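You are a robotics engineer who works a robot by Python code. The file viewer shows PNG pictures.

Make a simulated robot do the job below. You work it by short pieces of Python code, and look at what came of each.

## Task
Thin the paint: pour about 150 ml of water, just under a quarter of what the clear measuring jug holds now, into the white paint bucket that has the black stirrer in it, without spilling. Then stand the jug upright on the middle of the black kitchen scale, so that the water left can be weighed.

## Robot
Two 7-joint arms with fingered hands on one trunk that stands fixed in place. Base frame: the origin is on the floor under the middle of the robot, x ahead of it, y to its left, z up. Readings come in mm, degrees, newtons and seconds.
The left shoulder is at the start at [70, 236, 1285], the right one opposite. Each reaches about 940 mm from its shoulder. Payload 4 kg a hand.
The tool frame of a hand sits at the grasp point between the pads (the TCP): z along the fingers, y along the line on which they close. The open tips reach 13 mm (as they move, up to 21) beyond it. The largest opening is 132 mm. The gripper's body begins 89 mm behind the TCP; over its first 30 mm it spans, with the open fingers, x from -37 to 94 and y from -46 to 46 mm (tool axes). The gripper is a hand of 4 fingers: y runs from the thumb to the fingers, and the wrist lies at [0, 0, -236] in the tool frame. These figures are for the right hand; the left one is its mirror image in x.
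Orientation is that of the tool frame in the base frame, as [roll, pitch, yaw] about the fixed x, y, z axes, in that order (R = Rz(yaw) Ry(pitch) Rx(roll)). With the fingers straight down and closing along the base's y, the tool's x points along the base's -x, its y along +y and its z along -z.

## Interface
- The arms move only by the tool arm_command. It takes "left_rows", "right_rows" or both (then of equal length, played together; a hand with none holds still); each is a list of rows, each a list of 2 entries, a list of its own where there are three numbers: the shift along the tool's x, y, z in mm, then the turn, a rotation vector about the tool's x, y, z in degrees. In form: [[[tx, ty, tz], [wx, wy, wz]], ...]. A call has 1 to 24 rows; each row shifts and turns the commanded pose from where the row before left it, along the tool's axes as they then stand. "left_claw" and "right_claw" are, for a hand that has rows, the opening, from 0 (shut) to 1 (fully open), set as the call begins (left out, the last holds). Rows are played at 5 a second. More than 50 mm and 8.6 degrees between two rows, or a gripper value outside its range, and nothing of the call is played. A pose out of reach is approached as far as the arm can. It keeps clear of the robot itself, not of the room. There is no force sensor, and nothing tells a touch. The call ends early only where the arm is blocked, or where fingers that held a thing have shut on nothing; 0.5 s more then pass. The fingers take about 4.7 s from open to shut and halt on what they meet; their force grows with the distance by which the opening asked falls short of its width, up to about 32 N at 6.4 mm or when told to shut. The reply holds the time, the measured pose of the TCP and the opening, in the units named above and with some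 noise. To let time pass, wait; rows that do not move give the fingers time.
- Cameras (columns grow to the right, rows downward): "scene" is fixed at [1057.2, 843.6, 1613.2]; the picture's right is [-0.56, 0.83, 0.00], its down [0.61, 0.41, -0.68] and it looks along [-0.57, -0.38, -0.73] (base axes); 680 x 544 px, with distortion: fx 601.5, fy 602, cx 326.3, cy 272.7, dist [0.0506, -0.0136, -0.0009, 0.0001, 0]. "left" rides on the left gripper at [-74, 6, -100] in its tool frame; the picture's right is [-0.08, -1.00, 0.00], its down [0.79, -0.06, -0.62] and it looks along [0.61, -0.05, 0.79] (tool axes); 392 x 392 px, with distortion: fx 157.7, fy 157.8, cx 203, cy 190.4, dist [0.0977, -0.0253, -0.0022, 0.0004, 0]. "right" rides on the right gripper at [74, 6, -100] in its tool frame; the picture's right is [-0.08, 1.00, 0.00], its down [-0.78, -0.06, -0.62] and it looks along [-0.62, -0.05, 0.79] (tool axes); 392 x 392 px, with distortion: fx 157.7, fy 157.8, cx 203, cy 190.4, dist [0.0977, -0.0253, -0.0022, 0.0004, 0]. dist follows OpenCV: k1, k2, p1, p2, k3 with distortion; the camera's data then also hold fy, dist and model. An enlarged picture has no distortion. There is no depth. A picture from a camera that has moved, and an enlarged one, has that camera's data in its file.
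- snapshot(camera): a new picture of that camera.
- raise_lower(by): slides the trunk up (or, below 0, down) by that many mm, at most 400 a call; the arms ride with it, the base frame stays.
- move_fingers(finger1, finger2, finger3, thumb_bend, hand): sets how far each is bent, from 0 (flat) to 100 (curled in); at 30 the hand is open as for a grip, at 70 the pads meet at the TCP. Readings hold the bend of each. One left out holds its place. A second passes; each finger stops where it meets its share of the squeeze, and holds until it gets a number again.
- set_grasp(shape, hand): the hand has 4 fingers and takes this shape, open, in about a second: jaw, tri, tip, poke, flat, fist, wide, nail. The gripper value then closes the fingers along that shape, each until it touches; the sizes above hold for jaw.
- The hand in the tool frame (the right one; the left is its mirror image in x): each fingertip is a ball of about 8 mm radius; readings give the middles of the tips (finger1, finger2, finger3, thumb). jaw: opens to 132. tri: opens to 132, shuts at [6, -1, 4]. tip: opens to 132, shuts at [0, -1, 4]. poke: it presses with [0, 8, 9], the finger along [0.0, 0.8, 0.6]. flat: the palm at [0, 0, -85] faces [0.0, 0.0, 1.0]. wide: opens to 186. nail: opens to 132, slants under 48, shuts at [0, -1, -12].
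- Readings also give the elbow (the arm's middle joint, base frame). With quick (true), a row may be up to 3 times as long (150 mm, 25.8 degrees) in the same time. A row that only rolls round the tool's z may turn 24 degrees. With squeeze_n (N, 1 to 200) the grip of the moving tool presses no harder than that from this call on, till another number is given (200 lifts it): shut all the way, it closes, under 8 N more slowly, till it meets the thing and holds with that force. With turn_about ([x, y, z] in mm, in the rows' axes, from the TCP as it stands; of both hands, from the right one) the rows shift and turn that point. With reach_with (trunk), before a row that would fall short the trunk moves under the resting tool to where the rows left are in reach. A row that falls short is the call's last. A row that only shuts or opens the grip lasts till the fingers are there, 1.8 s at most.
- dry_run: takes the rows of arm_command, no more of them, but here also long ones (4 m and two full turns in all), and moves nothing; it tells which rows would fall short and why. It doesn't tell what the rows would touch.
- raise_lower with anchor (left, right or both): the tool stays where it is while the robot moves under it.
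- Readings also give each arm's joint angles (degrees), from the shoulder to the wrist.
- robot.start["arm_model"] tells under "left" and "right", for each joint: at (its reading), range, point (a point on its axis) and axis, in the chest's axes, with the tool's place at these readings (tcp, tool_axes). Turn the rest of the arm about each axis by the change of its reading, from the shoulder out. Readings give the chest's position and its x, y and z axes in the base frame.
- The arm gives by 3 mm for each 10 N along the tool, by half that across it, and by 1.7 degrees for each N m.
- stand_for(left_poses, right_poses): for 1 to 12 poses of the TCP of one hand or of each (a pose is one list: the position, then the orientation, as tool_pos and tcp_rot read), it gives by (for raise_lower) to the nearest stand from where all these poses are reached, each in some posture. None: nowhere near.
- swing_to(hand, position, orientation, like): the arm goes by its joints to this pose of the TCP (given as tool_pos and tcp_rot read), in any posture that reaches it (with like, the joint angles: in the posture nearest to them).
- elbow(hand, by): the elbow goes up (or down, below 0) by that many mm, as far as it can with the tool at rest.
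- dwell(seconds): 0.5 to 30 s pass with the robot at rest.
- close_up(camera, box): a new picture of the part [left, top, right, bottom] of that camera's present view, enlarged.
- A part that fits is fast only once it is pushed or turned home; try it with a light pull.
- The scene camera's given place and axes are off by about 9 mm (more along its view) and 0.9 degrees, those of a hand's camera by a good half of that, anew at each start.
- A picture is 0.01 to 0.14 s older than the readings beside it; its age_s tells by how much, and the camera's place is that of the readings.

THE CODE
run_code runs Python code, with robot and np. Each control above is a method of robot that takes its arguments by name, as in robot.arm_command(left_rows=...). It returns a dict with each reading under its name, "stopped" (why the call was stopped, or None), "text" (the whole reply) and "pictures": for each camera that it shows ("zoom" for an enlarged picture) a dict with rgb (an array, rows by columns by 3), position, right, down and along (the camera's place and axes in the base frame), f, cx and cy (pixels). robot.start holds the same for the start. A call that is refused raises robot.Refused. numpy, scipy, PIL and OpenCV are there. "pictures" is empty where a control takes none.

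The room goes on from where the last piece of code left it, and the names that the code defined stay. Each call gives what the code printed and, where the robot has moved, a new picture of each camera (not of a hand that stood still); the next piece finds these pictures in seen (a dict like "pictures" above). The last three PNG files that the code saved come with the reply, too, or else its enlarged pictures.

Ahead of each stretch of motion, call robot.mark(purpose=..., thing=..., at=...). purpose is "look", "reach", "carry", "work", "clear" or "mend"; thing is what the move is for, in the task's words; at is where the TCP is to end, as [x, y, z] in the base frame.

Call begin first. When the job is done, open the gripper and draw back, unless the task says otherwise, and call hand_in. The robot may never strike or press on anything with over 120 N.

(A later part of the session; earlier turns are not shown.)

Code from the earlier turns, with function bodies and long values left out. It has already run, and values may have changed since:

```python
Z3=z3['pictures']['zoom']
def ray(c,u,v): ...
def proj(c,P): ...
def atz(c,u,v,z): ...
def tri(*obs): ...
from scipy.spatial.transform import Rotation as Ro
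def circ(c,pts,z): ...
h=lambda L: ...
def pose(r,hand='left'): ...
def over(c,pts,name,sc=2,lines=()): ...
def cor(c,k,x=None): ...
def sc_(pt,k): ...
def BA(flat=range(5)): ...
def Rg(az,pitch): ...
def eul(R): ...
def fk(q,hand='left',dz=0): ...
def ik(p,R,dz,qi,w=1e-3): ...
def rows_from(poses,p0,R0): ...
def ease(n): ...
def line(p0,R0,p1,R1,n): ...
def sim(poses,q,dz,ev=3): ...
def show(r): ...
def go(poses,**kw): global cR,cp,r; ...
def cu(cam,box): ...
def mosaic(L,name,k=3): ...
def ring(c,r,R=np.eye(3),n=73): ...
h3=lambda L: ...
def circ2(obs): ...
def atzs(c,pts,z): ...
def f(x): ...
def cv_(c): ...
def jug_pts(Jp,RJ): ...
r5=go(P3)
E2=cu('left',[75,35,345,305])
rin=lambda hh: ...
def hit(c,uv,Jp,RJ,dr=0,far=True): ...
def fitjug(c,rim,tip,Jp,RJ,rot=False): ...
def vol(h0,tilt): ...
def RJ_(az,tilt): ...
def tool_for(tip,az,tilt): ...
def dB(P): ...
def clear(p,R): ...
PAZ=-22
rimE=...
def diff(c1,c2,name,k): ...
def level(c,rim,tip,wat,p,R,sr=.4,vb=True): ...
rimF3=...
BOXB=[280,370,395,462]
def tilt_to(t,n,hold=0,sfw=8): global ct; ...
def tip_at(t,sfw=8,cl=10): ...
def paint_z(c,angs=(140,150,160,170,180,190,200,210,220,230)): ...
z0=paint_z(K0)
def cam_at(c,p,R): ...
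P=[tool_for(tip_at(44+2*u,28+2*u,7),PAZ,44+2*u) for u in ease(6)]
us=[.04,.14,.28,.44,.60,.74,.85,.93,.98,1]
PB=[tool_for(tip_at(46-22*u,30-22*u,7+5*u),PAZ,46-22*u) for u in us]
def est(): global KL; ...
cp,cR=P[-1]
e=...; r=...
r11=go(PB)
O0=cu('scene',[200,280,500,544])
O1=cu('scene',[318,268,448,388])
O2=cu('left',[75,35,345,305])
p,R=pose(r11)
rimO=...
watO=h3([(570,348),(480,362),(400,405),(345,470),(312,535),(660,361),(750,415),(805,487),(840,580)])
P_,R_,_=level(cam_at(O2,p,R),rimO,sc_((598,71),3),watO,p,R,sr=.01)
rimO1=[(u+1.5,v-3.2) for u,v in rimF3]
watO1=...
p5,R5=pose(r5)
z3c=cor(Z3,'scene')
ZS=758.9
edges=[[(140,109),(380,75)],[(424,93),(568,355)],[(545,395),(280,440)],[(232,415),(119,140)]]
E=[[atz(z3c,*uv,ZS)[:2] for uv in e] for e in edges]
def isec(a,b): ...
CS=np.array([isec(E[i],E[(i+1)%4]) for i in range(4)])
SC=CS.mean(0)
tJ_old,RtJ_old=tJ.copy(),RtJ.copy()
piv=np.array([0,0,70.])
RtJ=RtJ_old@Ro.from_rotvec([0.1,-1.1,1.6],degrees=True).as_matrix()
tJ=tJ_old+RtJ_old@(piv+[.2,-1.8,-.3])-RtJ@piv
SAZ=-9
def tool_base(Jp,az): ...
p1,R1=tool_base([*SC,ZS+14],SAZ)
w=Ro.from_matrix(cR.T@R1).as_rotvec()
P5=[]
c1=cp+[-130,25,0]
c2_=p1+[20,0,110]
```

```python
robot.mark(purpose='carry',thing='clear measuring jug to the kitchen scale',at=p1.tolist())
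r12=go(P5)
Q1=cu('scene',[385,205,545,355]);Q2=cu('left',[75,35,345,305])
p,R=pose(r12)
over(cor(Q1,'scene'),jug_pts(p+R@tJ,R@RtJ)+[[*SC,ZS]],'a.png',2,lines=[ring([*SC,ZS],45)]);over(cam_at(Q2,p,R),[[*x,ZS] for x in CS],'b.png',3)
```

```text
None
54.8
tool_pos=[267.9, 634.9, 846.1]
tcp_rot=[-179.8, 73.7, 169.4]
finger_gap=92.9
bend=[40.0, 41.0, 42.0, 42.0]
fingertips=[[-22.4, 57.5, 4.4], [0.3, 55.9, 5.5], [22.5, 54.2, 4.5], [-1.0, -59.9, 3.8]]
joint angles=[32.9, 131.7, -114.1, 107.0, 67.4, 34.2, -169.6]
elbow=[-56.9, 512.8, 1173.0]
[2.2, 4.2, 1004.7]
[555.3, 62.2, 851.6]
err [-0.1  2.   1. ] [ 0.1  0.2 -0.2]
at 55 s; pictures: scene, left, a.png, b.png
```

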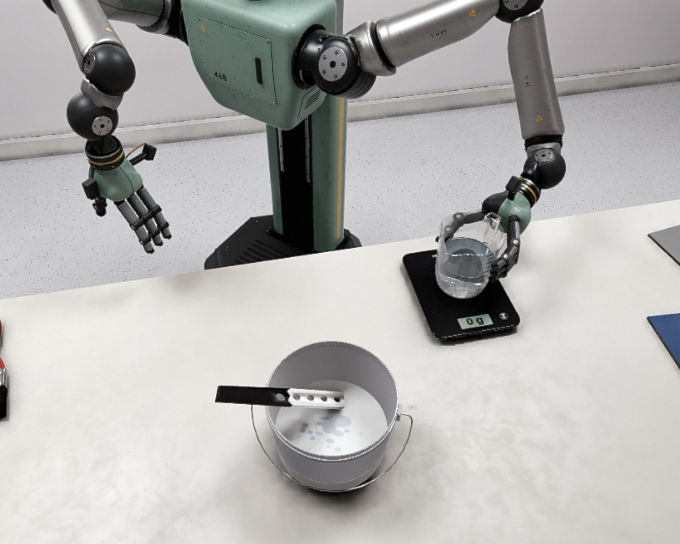

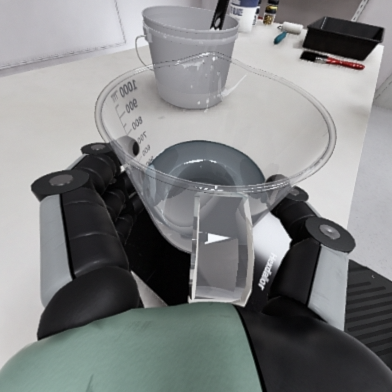

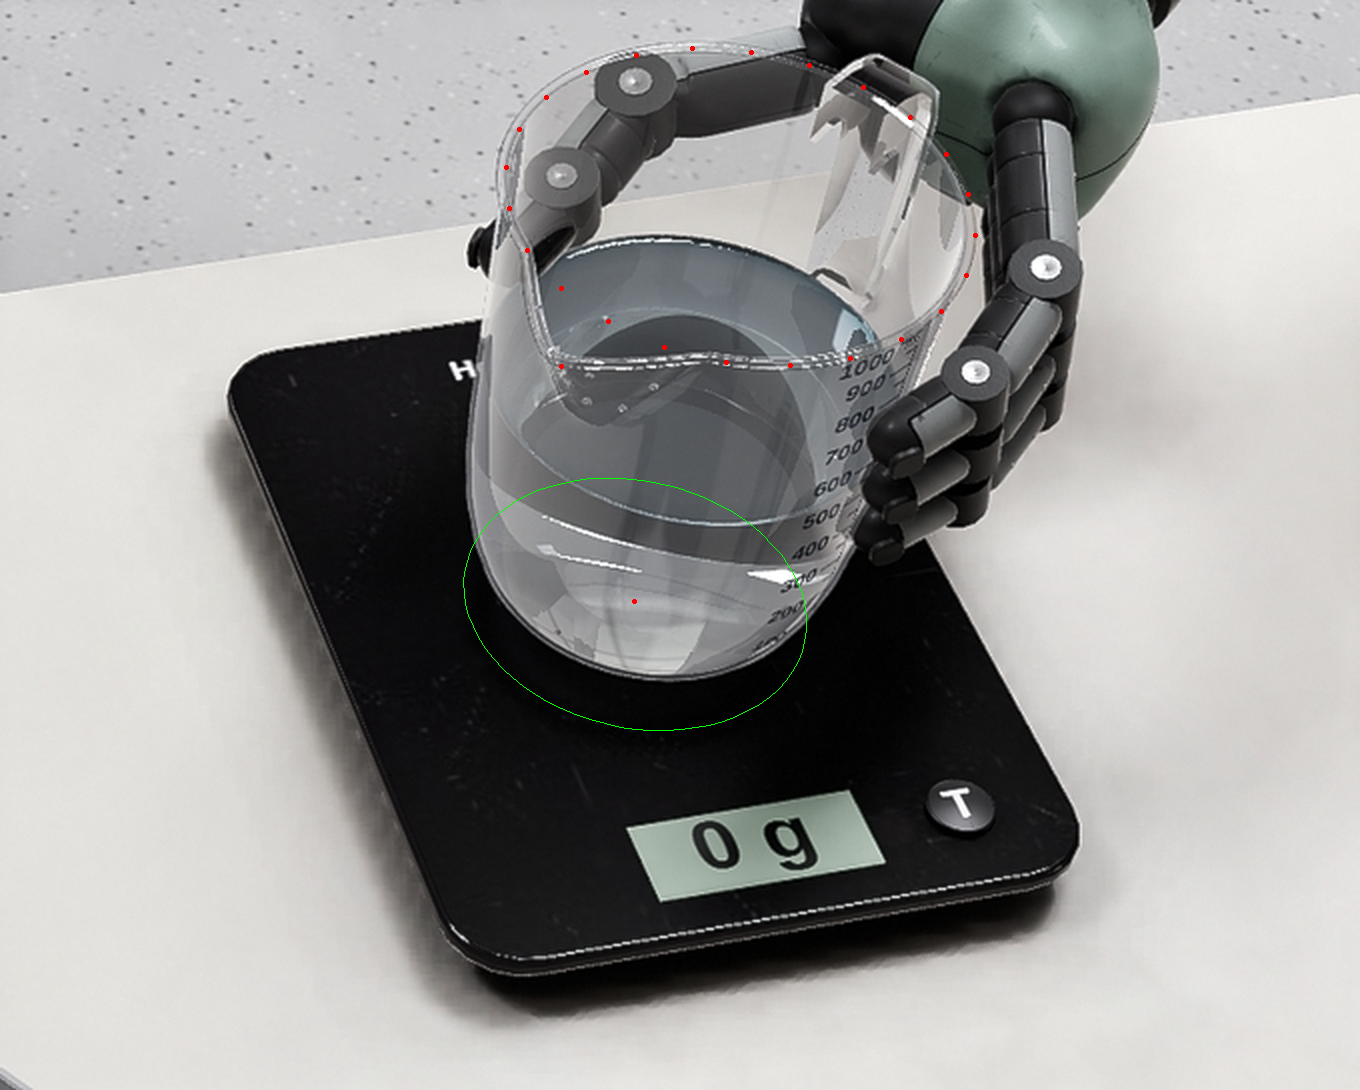

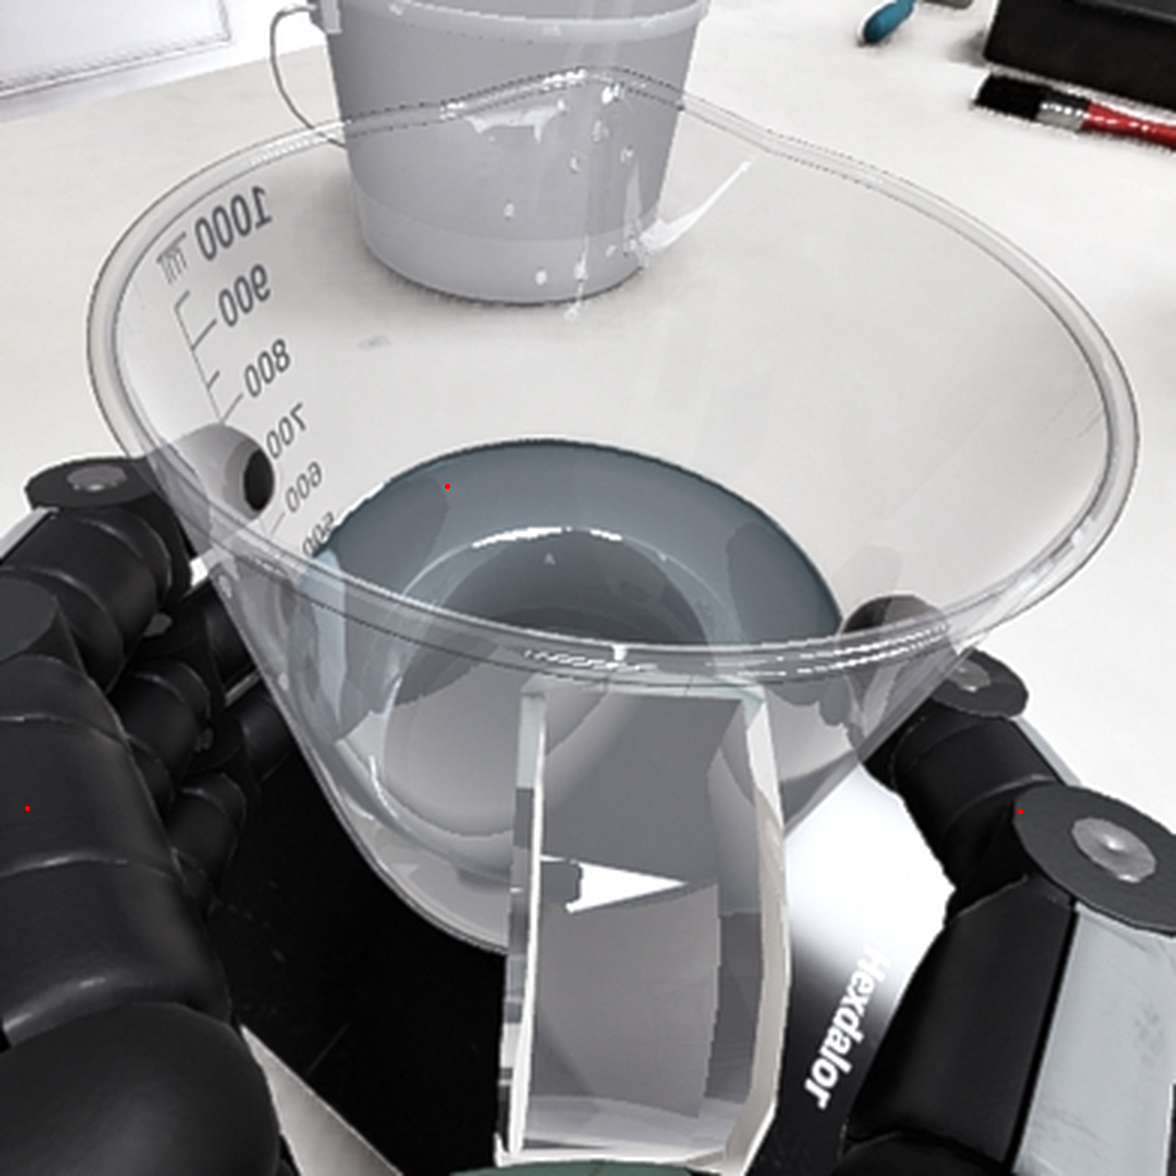

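```python
print(tri((cam_at(Q2,p,R),*sc_((849,1027),3)),(z3c,274,116)),atz(cam_at(Q2,p,R),*sc_((849,1027),3),ZS))
P6=line(cp,cR,cp+[0,-1,-14.5],cR,7)
robot.mark(purpose='carry',thing='clear measuring jug onto the kitchen scale',at=P6[-1][0].tolist())
r13=go(P6)
Q3=cu('scene',[385,205,545,355])
```

```text
(array([208.8, 566.7, 757.9]), [np.float64(0.7549513046668841), np.float64(0.75495130466702)]) [208.8 568.  758.9]
None
56.4
tool_pos=[269.4, 631.3, 833.5]
tcp_rot=[179.2, 73.9, 168.5]
finger_gap=92.8
bend=[40.0, 41.0, 42.0, 42.0]
fingertips=[[-22.4, 57.5, 4.4], [0.3, 55.9, 5.5], [22.5, 54.2, 4.5], [-1.0, -59.9, 3.8]]
joint angles=[33.7, 129.9, -115.7, 106.7, 67.8, 33.5, -171.4]
elbow=[-51.6, 518.5, 1165.7]
[2.2, 3.7, 1004.8]
[555.3, 61.8, 851.7]
err [ 1.4 -0.6  2.9] [ 0.3 -0.1 -0.1]
at 56 s; pictures: scene, left, 112_zoom.png
```

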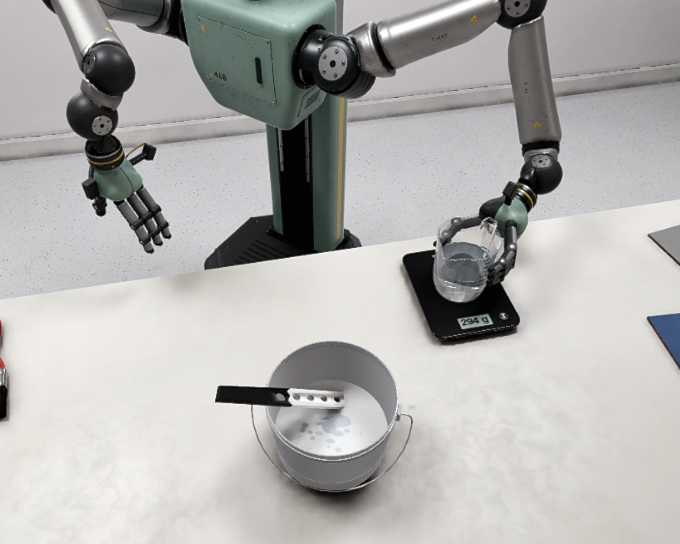

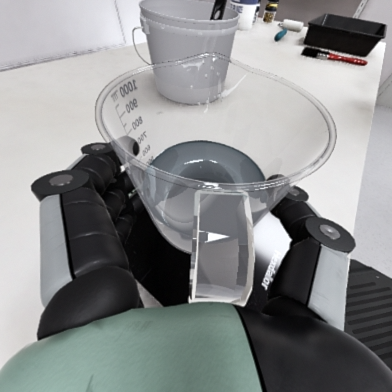

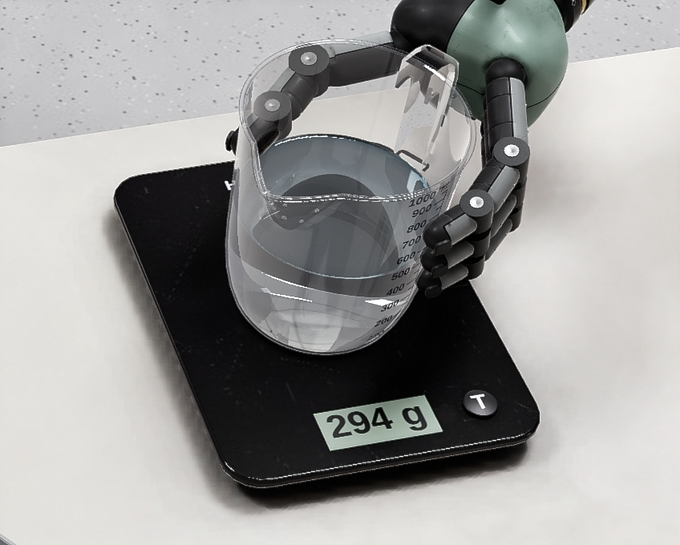

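```python
robot.mark(purpose='clear',thing='clear measuring jug',at=cp.tolist())
r14=go([(cp,cR)],left_claw=1)
zt=cR[:,2];pe=cp-105*zt+[0,0,55];Re=cR@Ro.from_rotvec([0,8,0],degrees=True).as_matrix()
w=Ro.from_matrix(cR.T@Re).as_rotvec()
P7=[((1-u)**2*cp+2*u*(1-u)*(cp-60*zt)+u*u*pe,cR@Ro.from_rotvec(w*u*u).as_matrix()) for u in ease(10)]
print(Re[:,2],robot.dry_run(left_rows=rows_from(P7,cp,cR))['text'])
Q4=cu('scene',[385,205,545,355])
```

```text
None
58.1
tool_pos=[268.4, 632.6, 831.1]
tcp_rot=[179.2, 73.9, 168.5]
finger_gap=130.6
bend=[30.0, 30.0, 30.0, 31.0]
fingertips=[[-22.7, 74.3, 5.8], [0.7, 74.0, 5.1], [23.5, 73.8, 4.3], [0.2, -76.2, 3.9]]
joint angles=[33.8, 129.6, -115.9, 106.6, 67.9, 33.5, -171.5]
elbow=[-52.8, 520.4, 1163.3]
[1.8, 2.9, 1004.6]
[555.2, 61.9, 851.7]
err [0.4 0.7 0.5] [ 0.3 -0.1 -0.1]
[ 0.9 -0.2 -0.4] every row is in reach
left fingertips at the last pose, as now bent (base frame): [[196.0, 721.0, 934.0], [187.0, 723.0, 912.0], [177.0, 725.0, 891.0], [157.0, 576.0, 913.0]]
at 58 s; pictures: scene, left, 116_zoom.png
```

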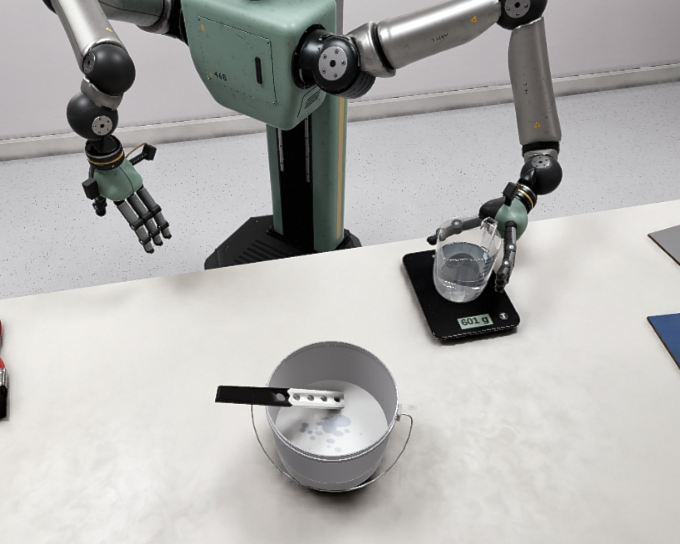

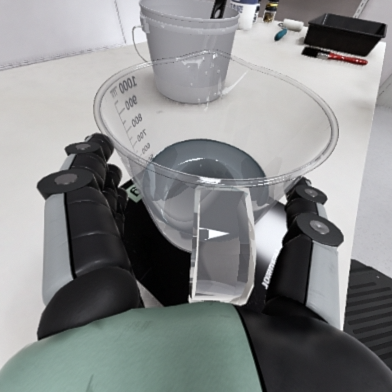

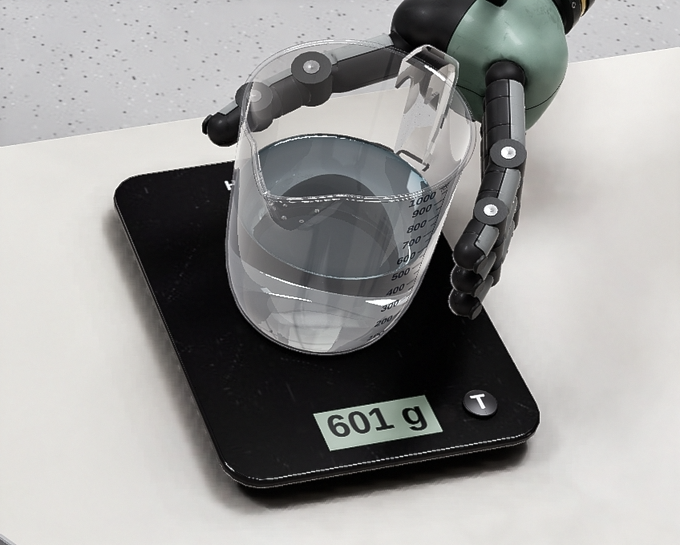

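```python
for back,upz,pit in[(125,85,12),(120,70,10),(115,60,8),(105,55,8)]:
    pe=cp-back*zt+[0,0,upz];w=np.radians([0,pit,0])
    P7=[((1-u)**2*cp+2*u*(1-u)*(cp-70*zt)+u*u*pe+cR[:,1]*15*u**4,cR@Ro.from_rotvec(w*u*u).as_matrix()) for u in ease(11)]
    t=robot.dry_run(left_rows=rows_from(P7,cp,cR))['text'];print(back,t)
    if 'every row is in reach' in t:
        robot.mark(purpose='clear',thing='clear measuring jug',at=P7[-1][0].tolist())
        r15=go(P7);break
U1=cu('scene',[385,205,545,355]);U2=cu('scene',[415,210,525,310]);U3=cu('scene',[190,290,590,544])
over(cor(U1,'scene'),[[*SC,ZS]],'a.png',1,lines=[ring([*SC,ZS],43)]);mosaic([U2],'b.png',2);mosaic([U3],'c.png',2)
```

```text
125 every row is in reach
left fingertips at the last pose, as now bent (base frame): [[181.0, 739.0, 968.0], [170.0, 741.0, 948.0], [160.0, 743.0, 928.0], [141.0, 594.0, 948.0]]
None
61.4
tool_pos=[152.3, 668.9, 949.4]
tcp_rot=[-179.9, 62.0, 169.6]
finger_gap=131.4
bend=[30.0, 30.0, 30.0, 30.0]
fingertips=[[-22.7, 74.3, 5.8], [0.7, 74.0, 5.1], [23.5, 73.8, 4.3], [0.2, -76.2, 3.9]]
joint angles=[30.6, 146.9, -116.1, 95.3, 76.4, 51.8, -148.2]
elbow=[-83.4, 446.8, 1233.0]
[1.5, 2.8, 1004.2]
[555.1, 61.9, 851.7]
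err [-0.5  0.1 -0.8] [ 0.  -0.1  0.1]
at 61 s; pictures: scene, left, a.png, b.png, c.png
```

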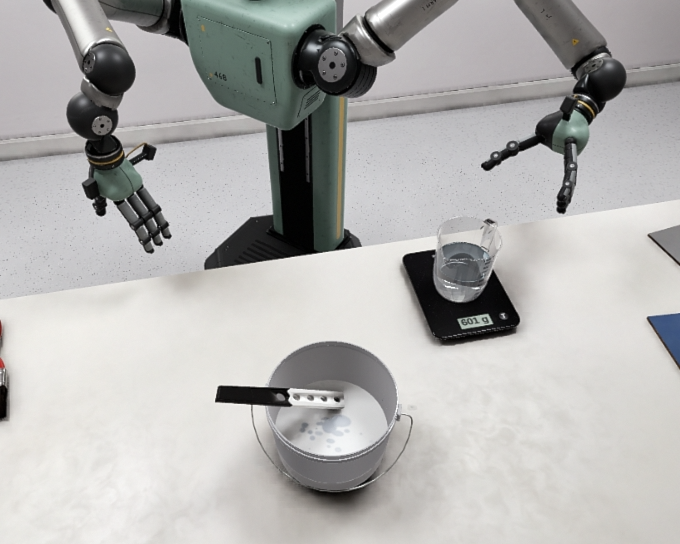

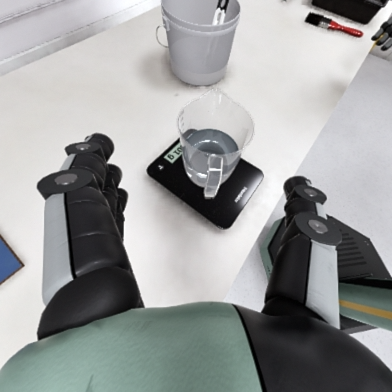

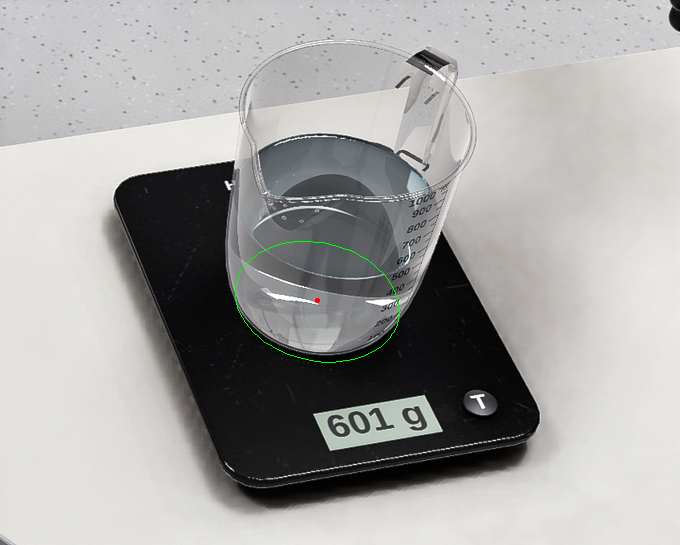

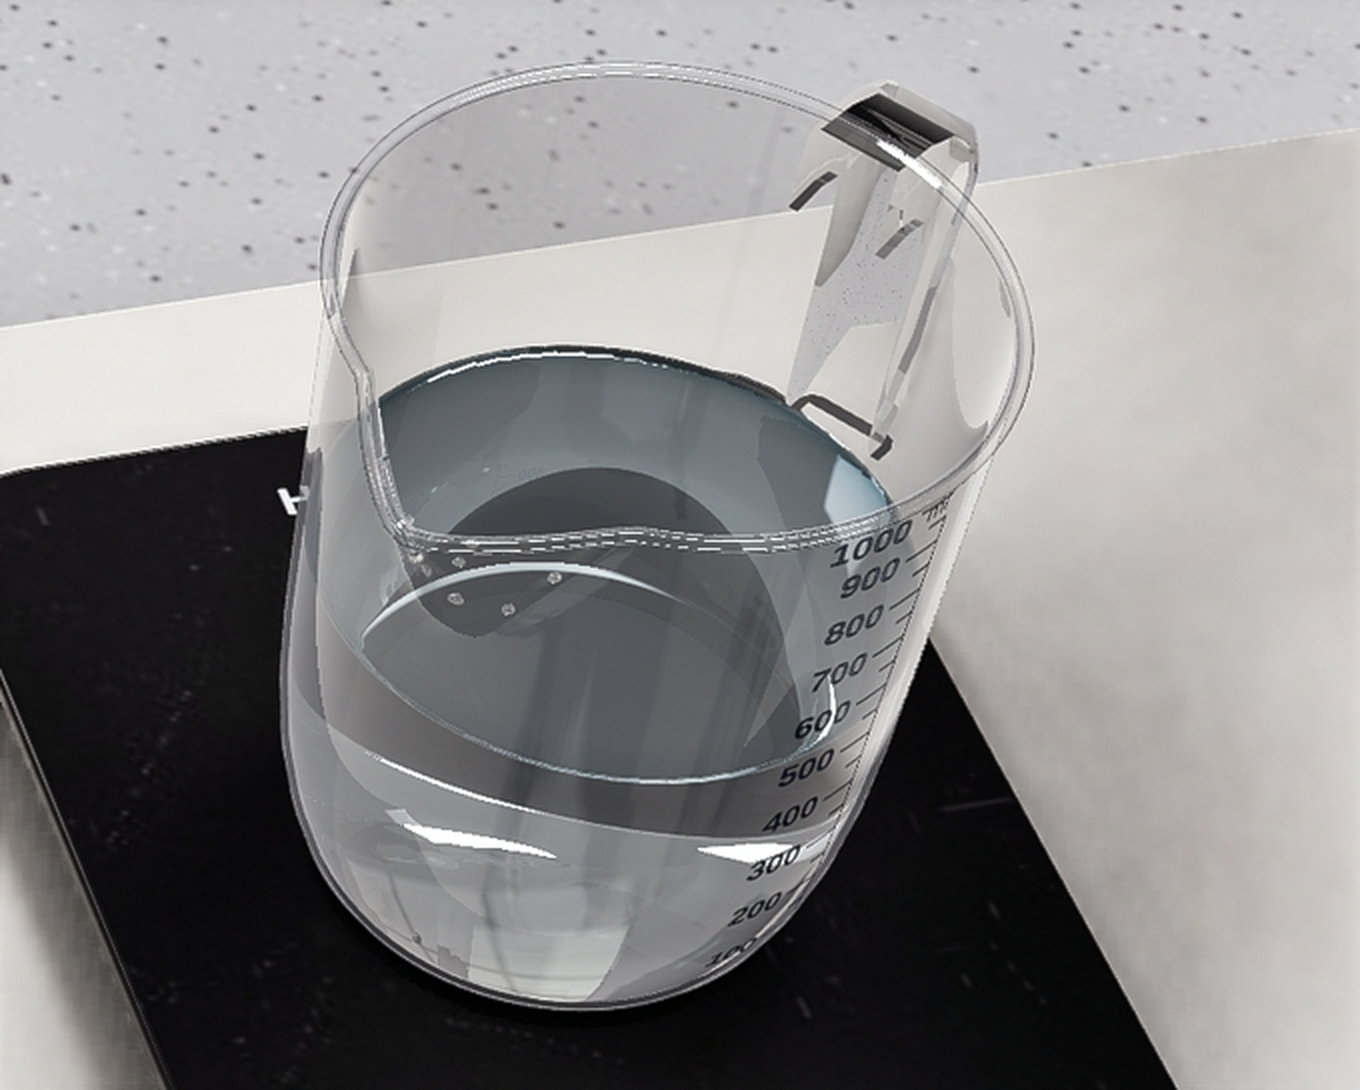

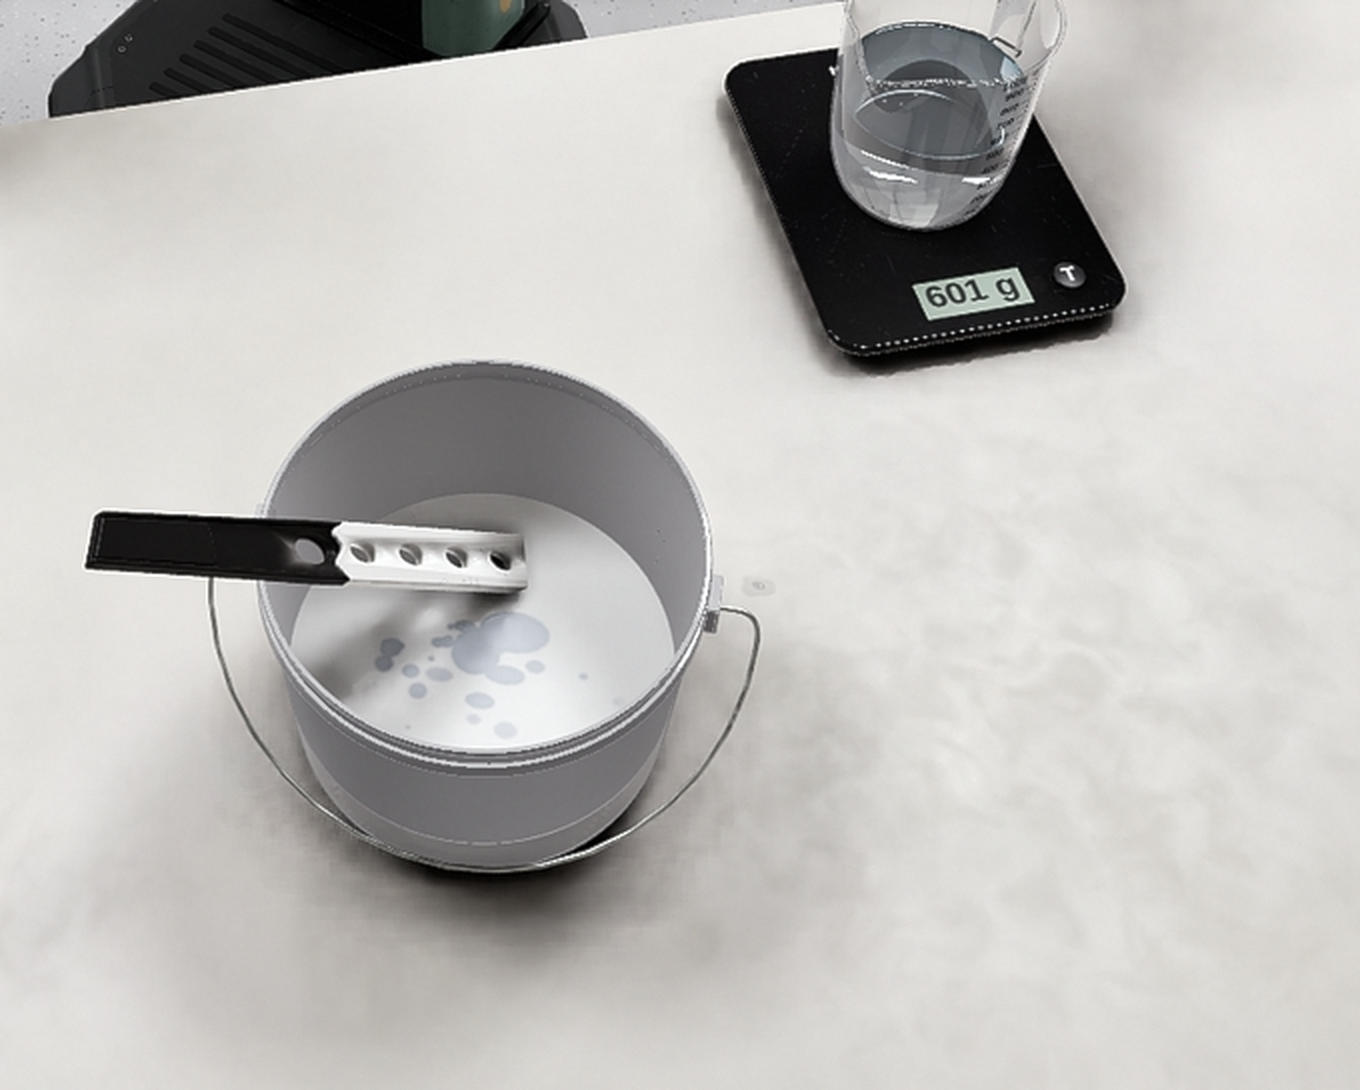

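```python
pp,RR=tool_base([*SC,ZS],-9)
P_,R_,_=level(cor(U2,'scene'),h([(620,68),(520,82),(430,118),(360,182),(328,265),(740,82),(850,128),(950,200),(1008,275),(1026,350),(1002,435),(940,495),(860,530),(770,545)]),sc_((405,540),2),
 h([(570,345),(480,354),(400,388),(680,362),(780,400),(850,455),(670,782),(580,775),(490,747),(420,703),(750,772)]),pp,RR,sr=.01)
print('offset from the middle',P_[:2]-SC,'paint estimate',est())
```

```text
fit [  4.1  -0.7   4.3  -0.2  -0.5  -0.8 835.2   0. ] cost 29.8 tilt 0.5 h0 72.0 V 497 head -59.1 tip [351.8 616.5 894.4]
 rim [ 1.2  0.2 -0.4 -0.8 -0.1  1.4 -0.2 -0.7 -0.2 -0.2  0.   0.  -0.  -0.1
  0.  -0. ] 
 wat [ 0.5  0.6 -0.1  0.1  0.6 -0.   1.1  1.3  1.  -0.2  1. ] 
 az [-138. -120. -100. -159. -180.  161.   44.   28.   12.   -4.   60.]
offset from the middle [ 4.6 -1.7] paint estimate 141.19400000002813
at 61 s; pictures: 124_zoom.png
```

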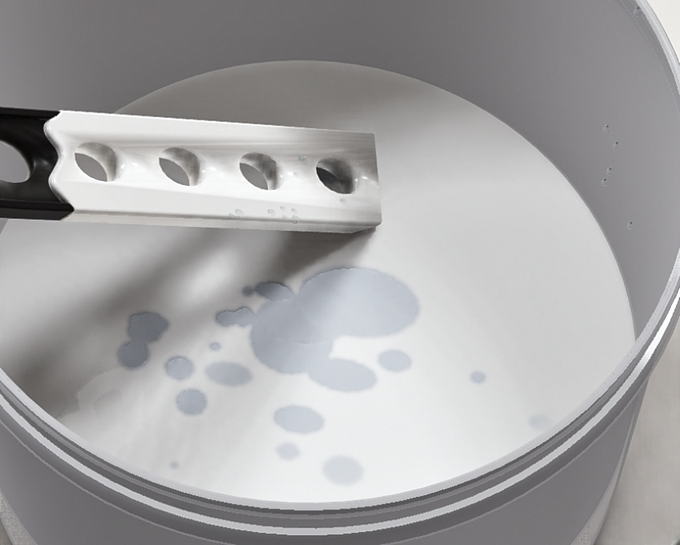

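Request:
hand_in()

```text
Handed in.
```

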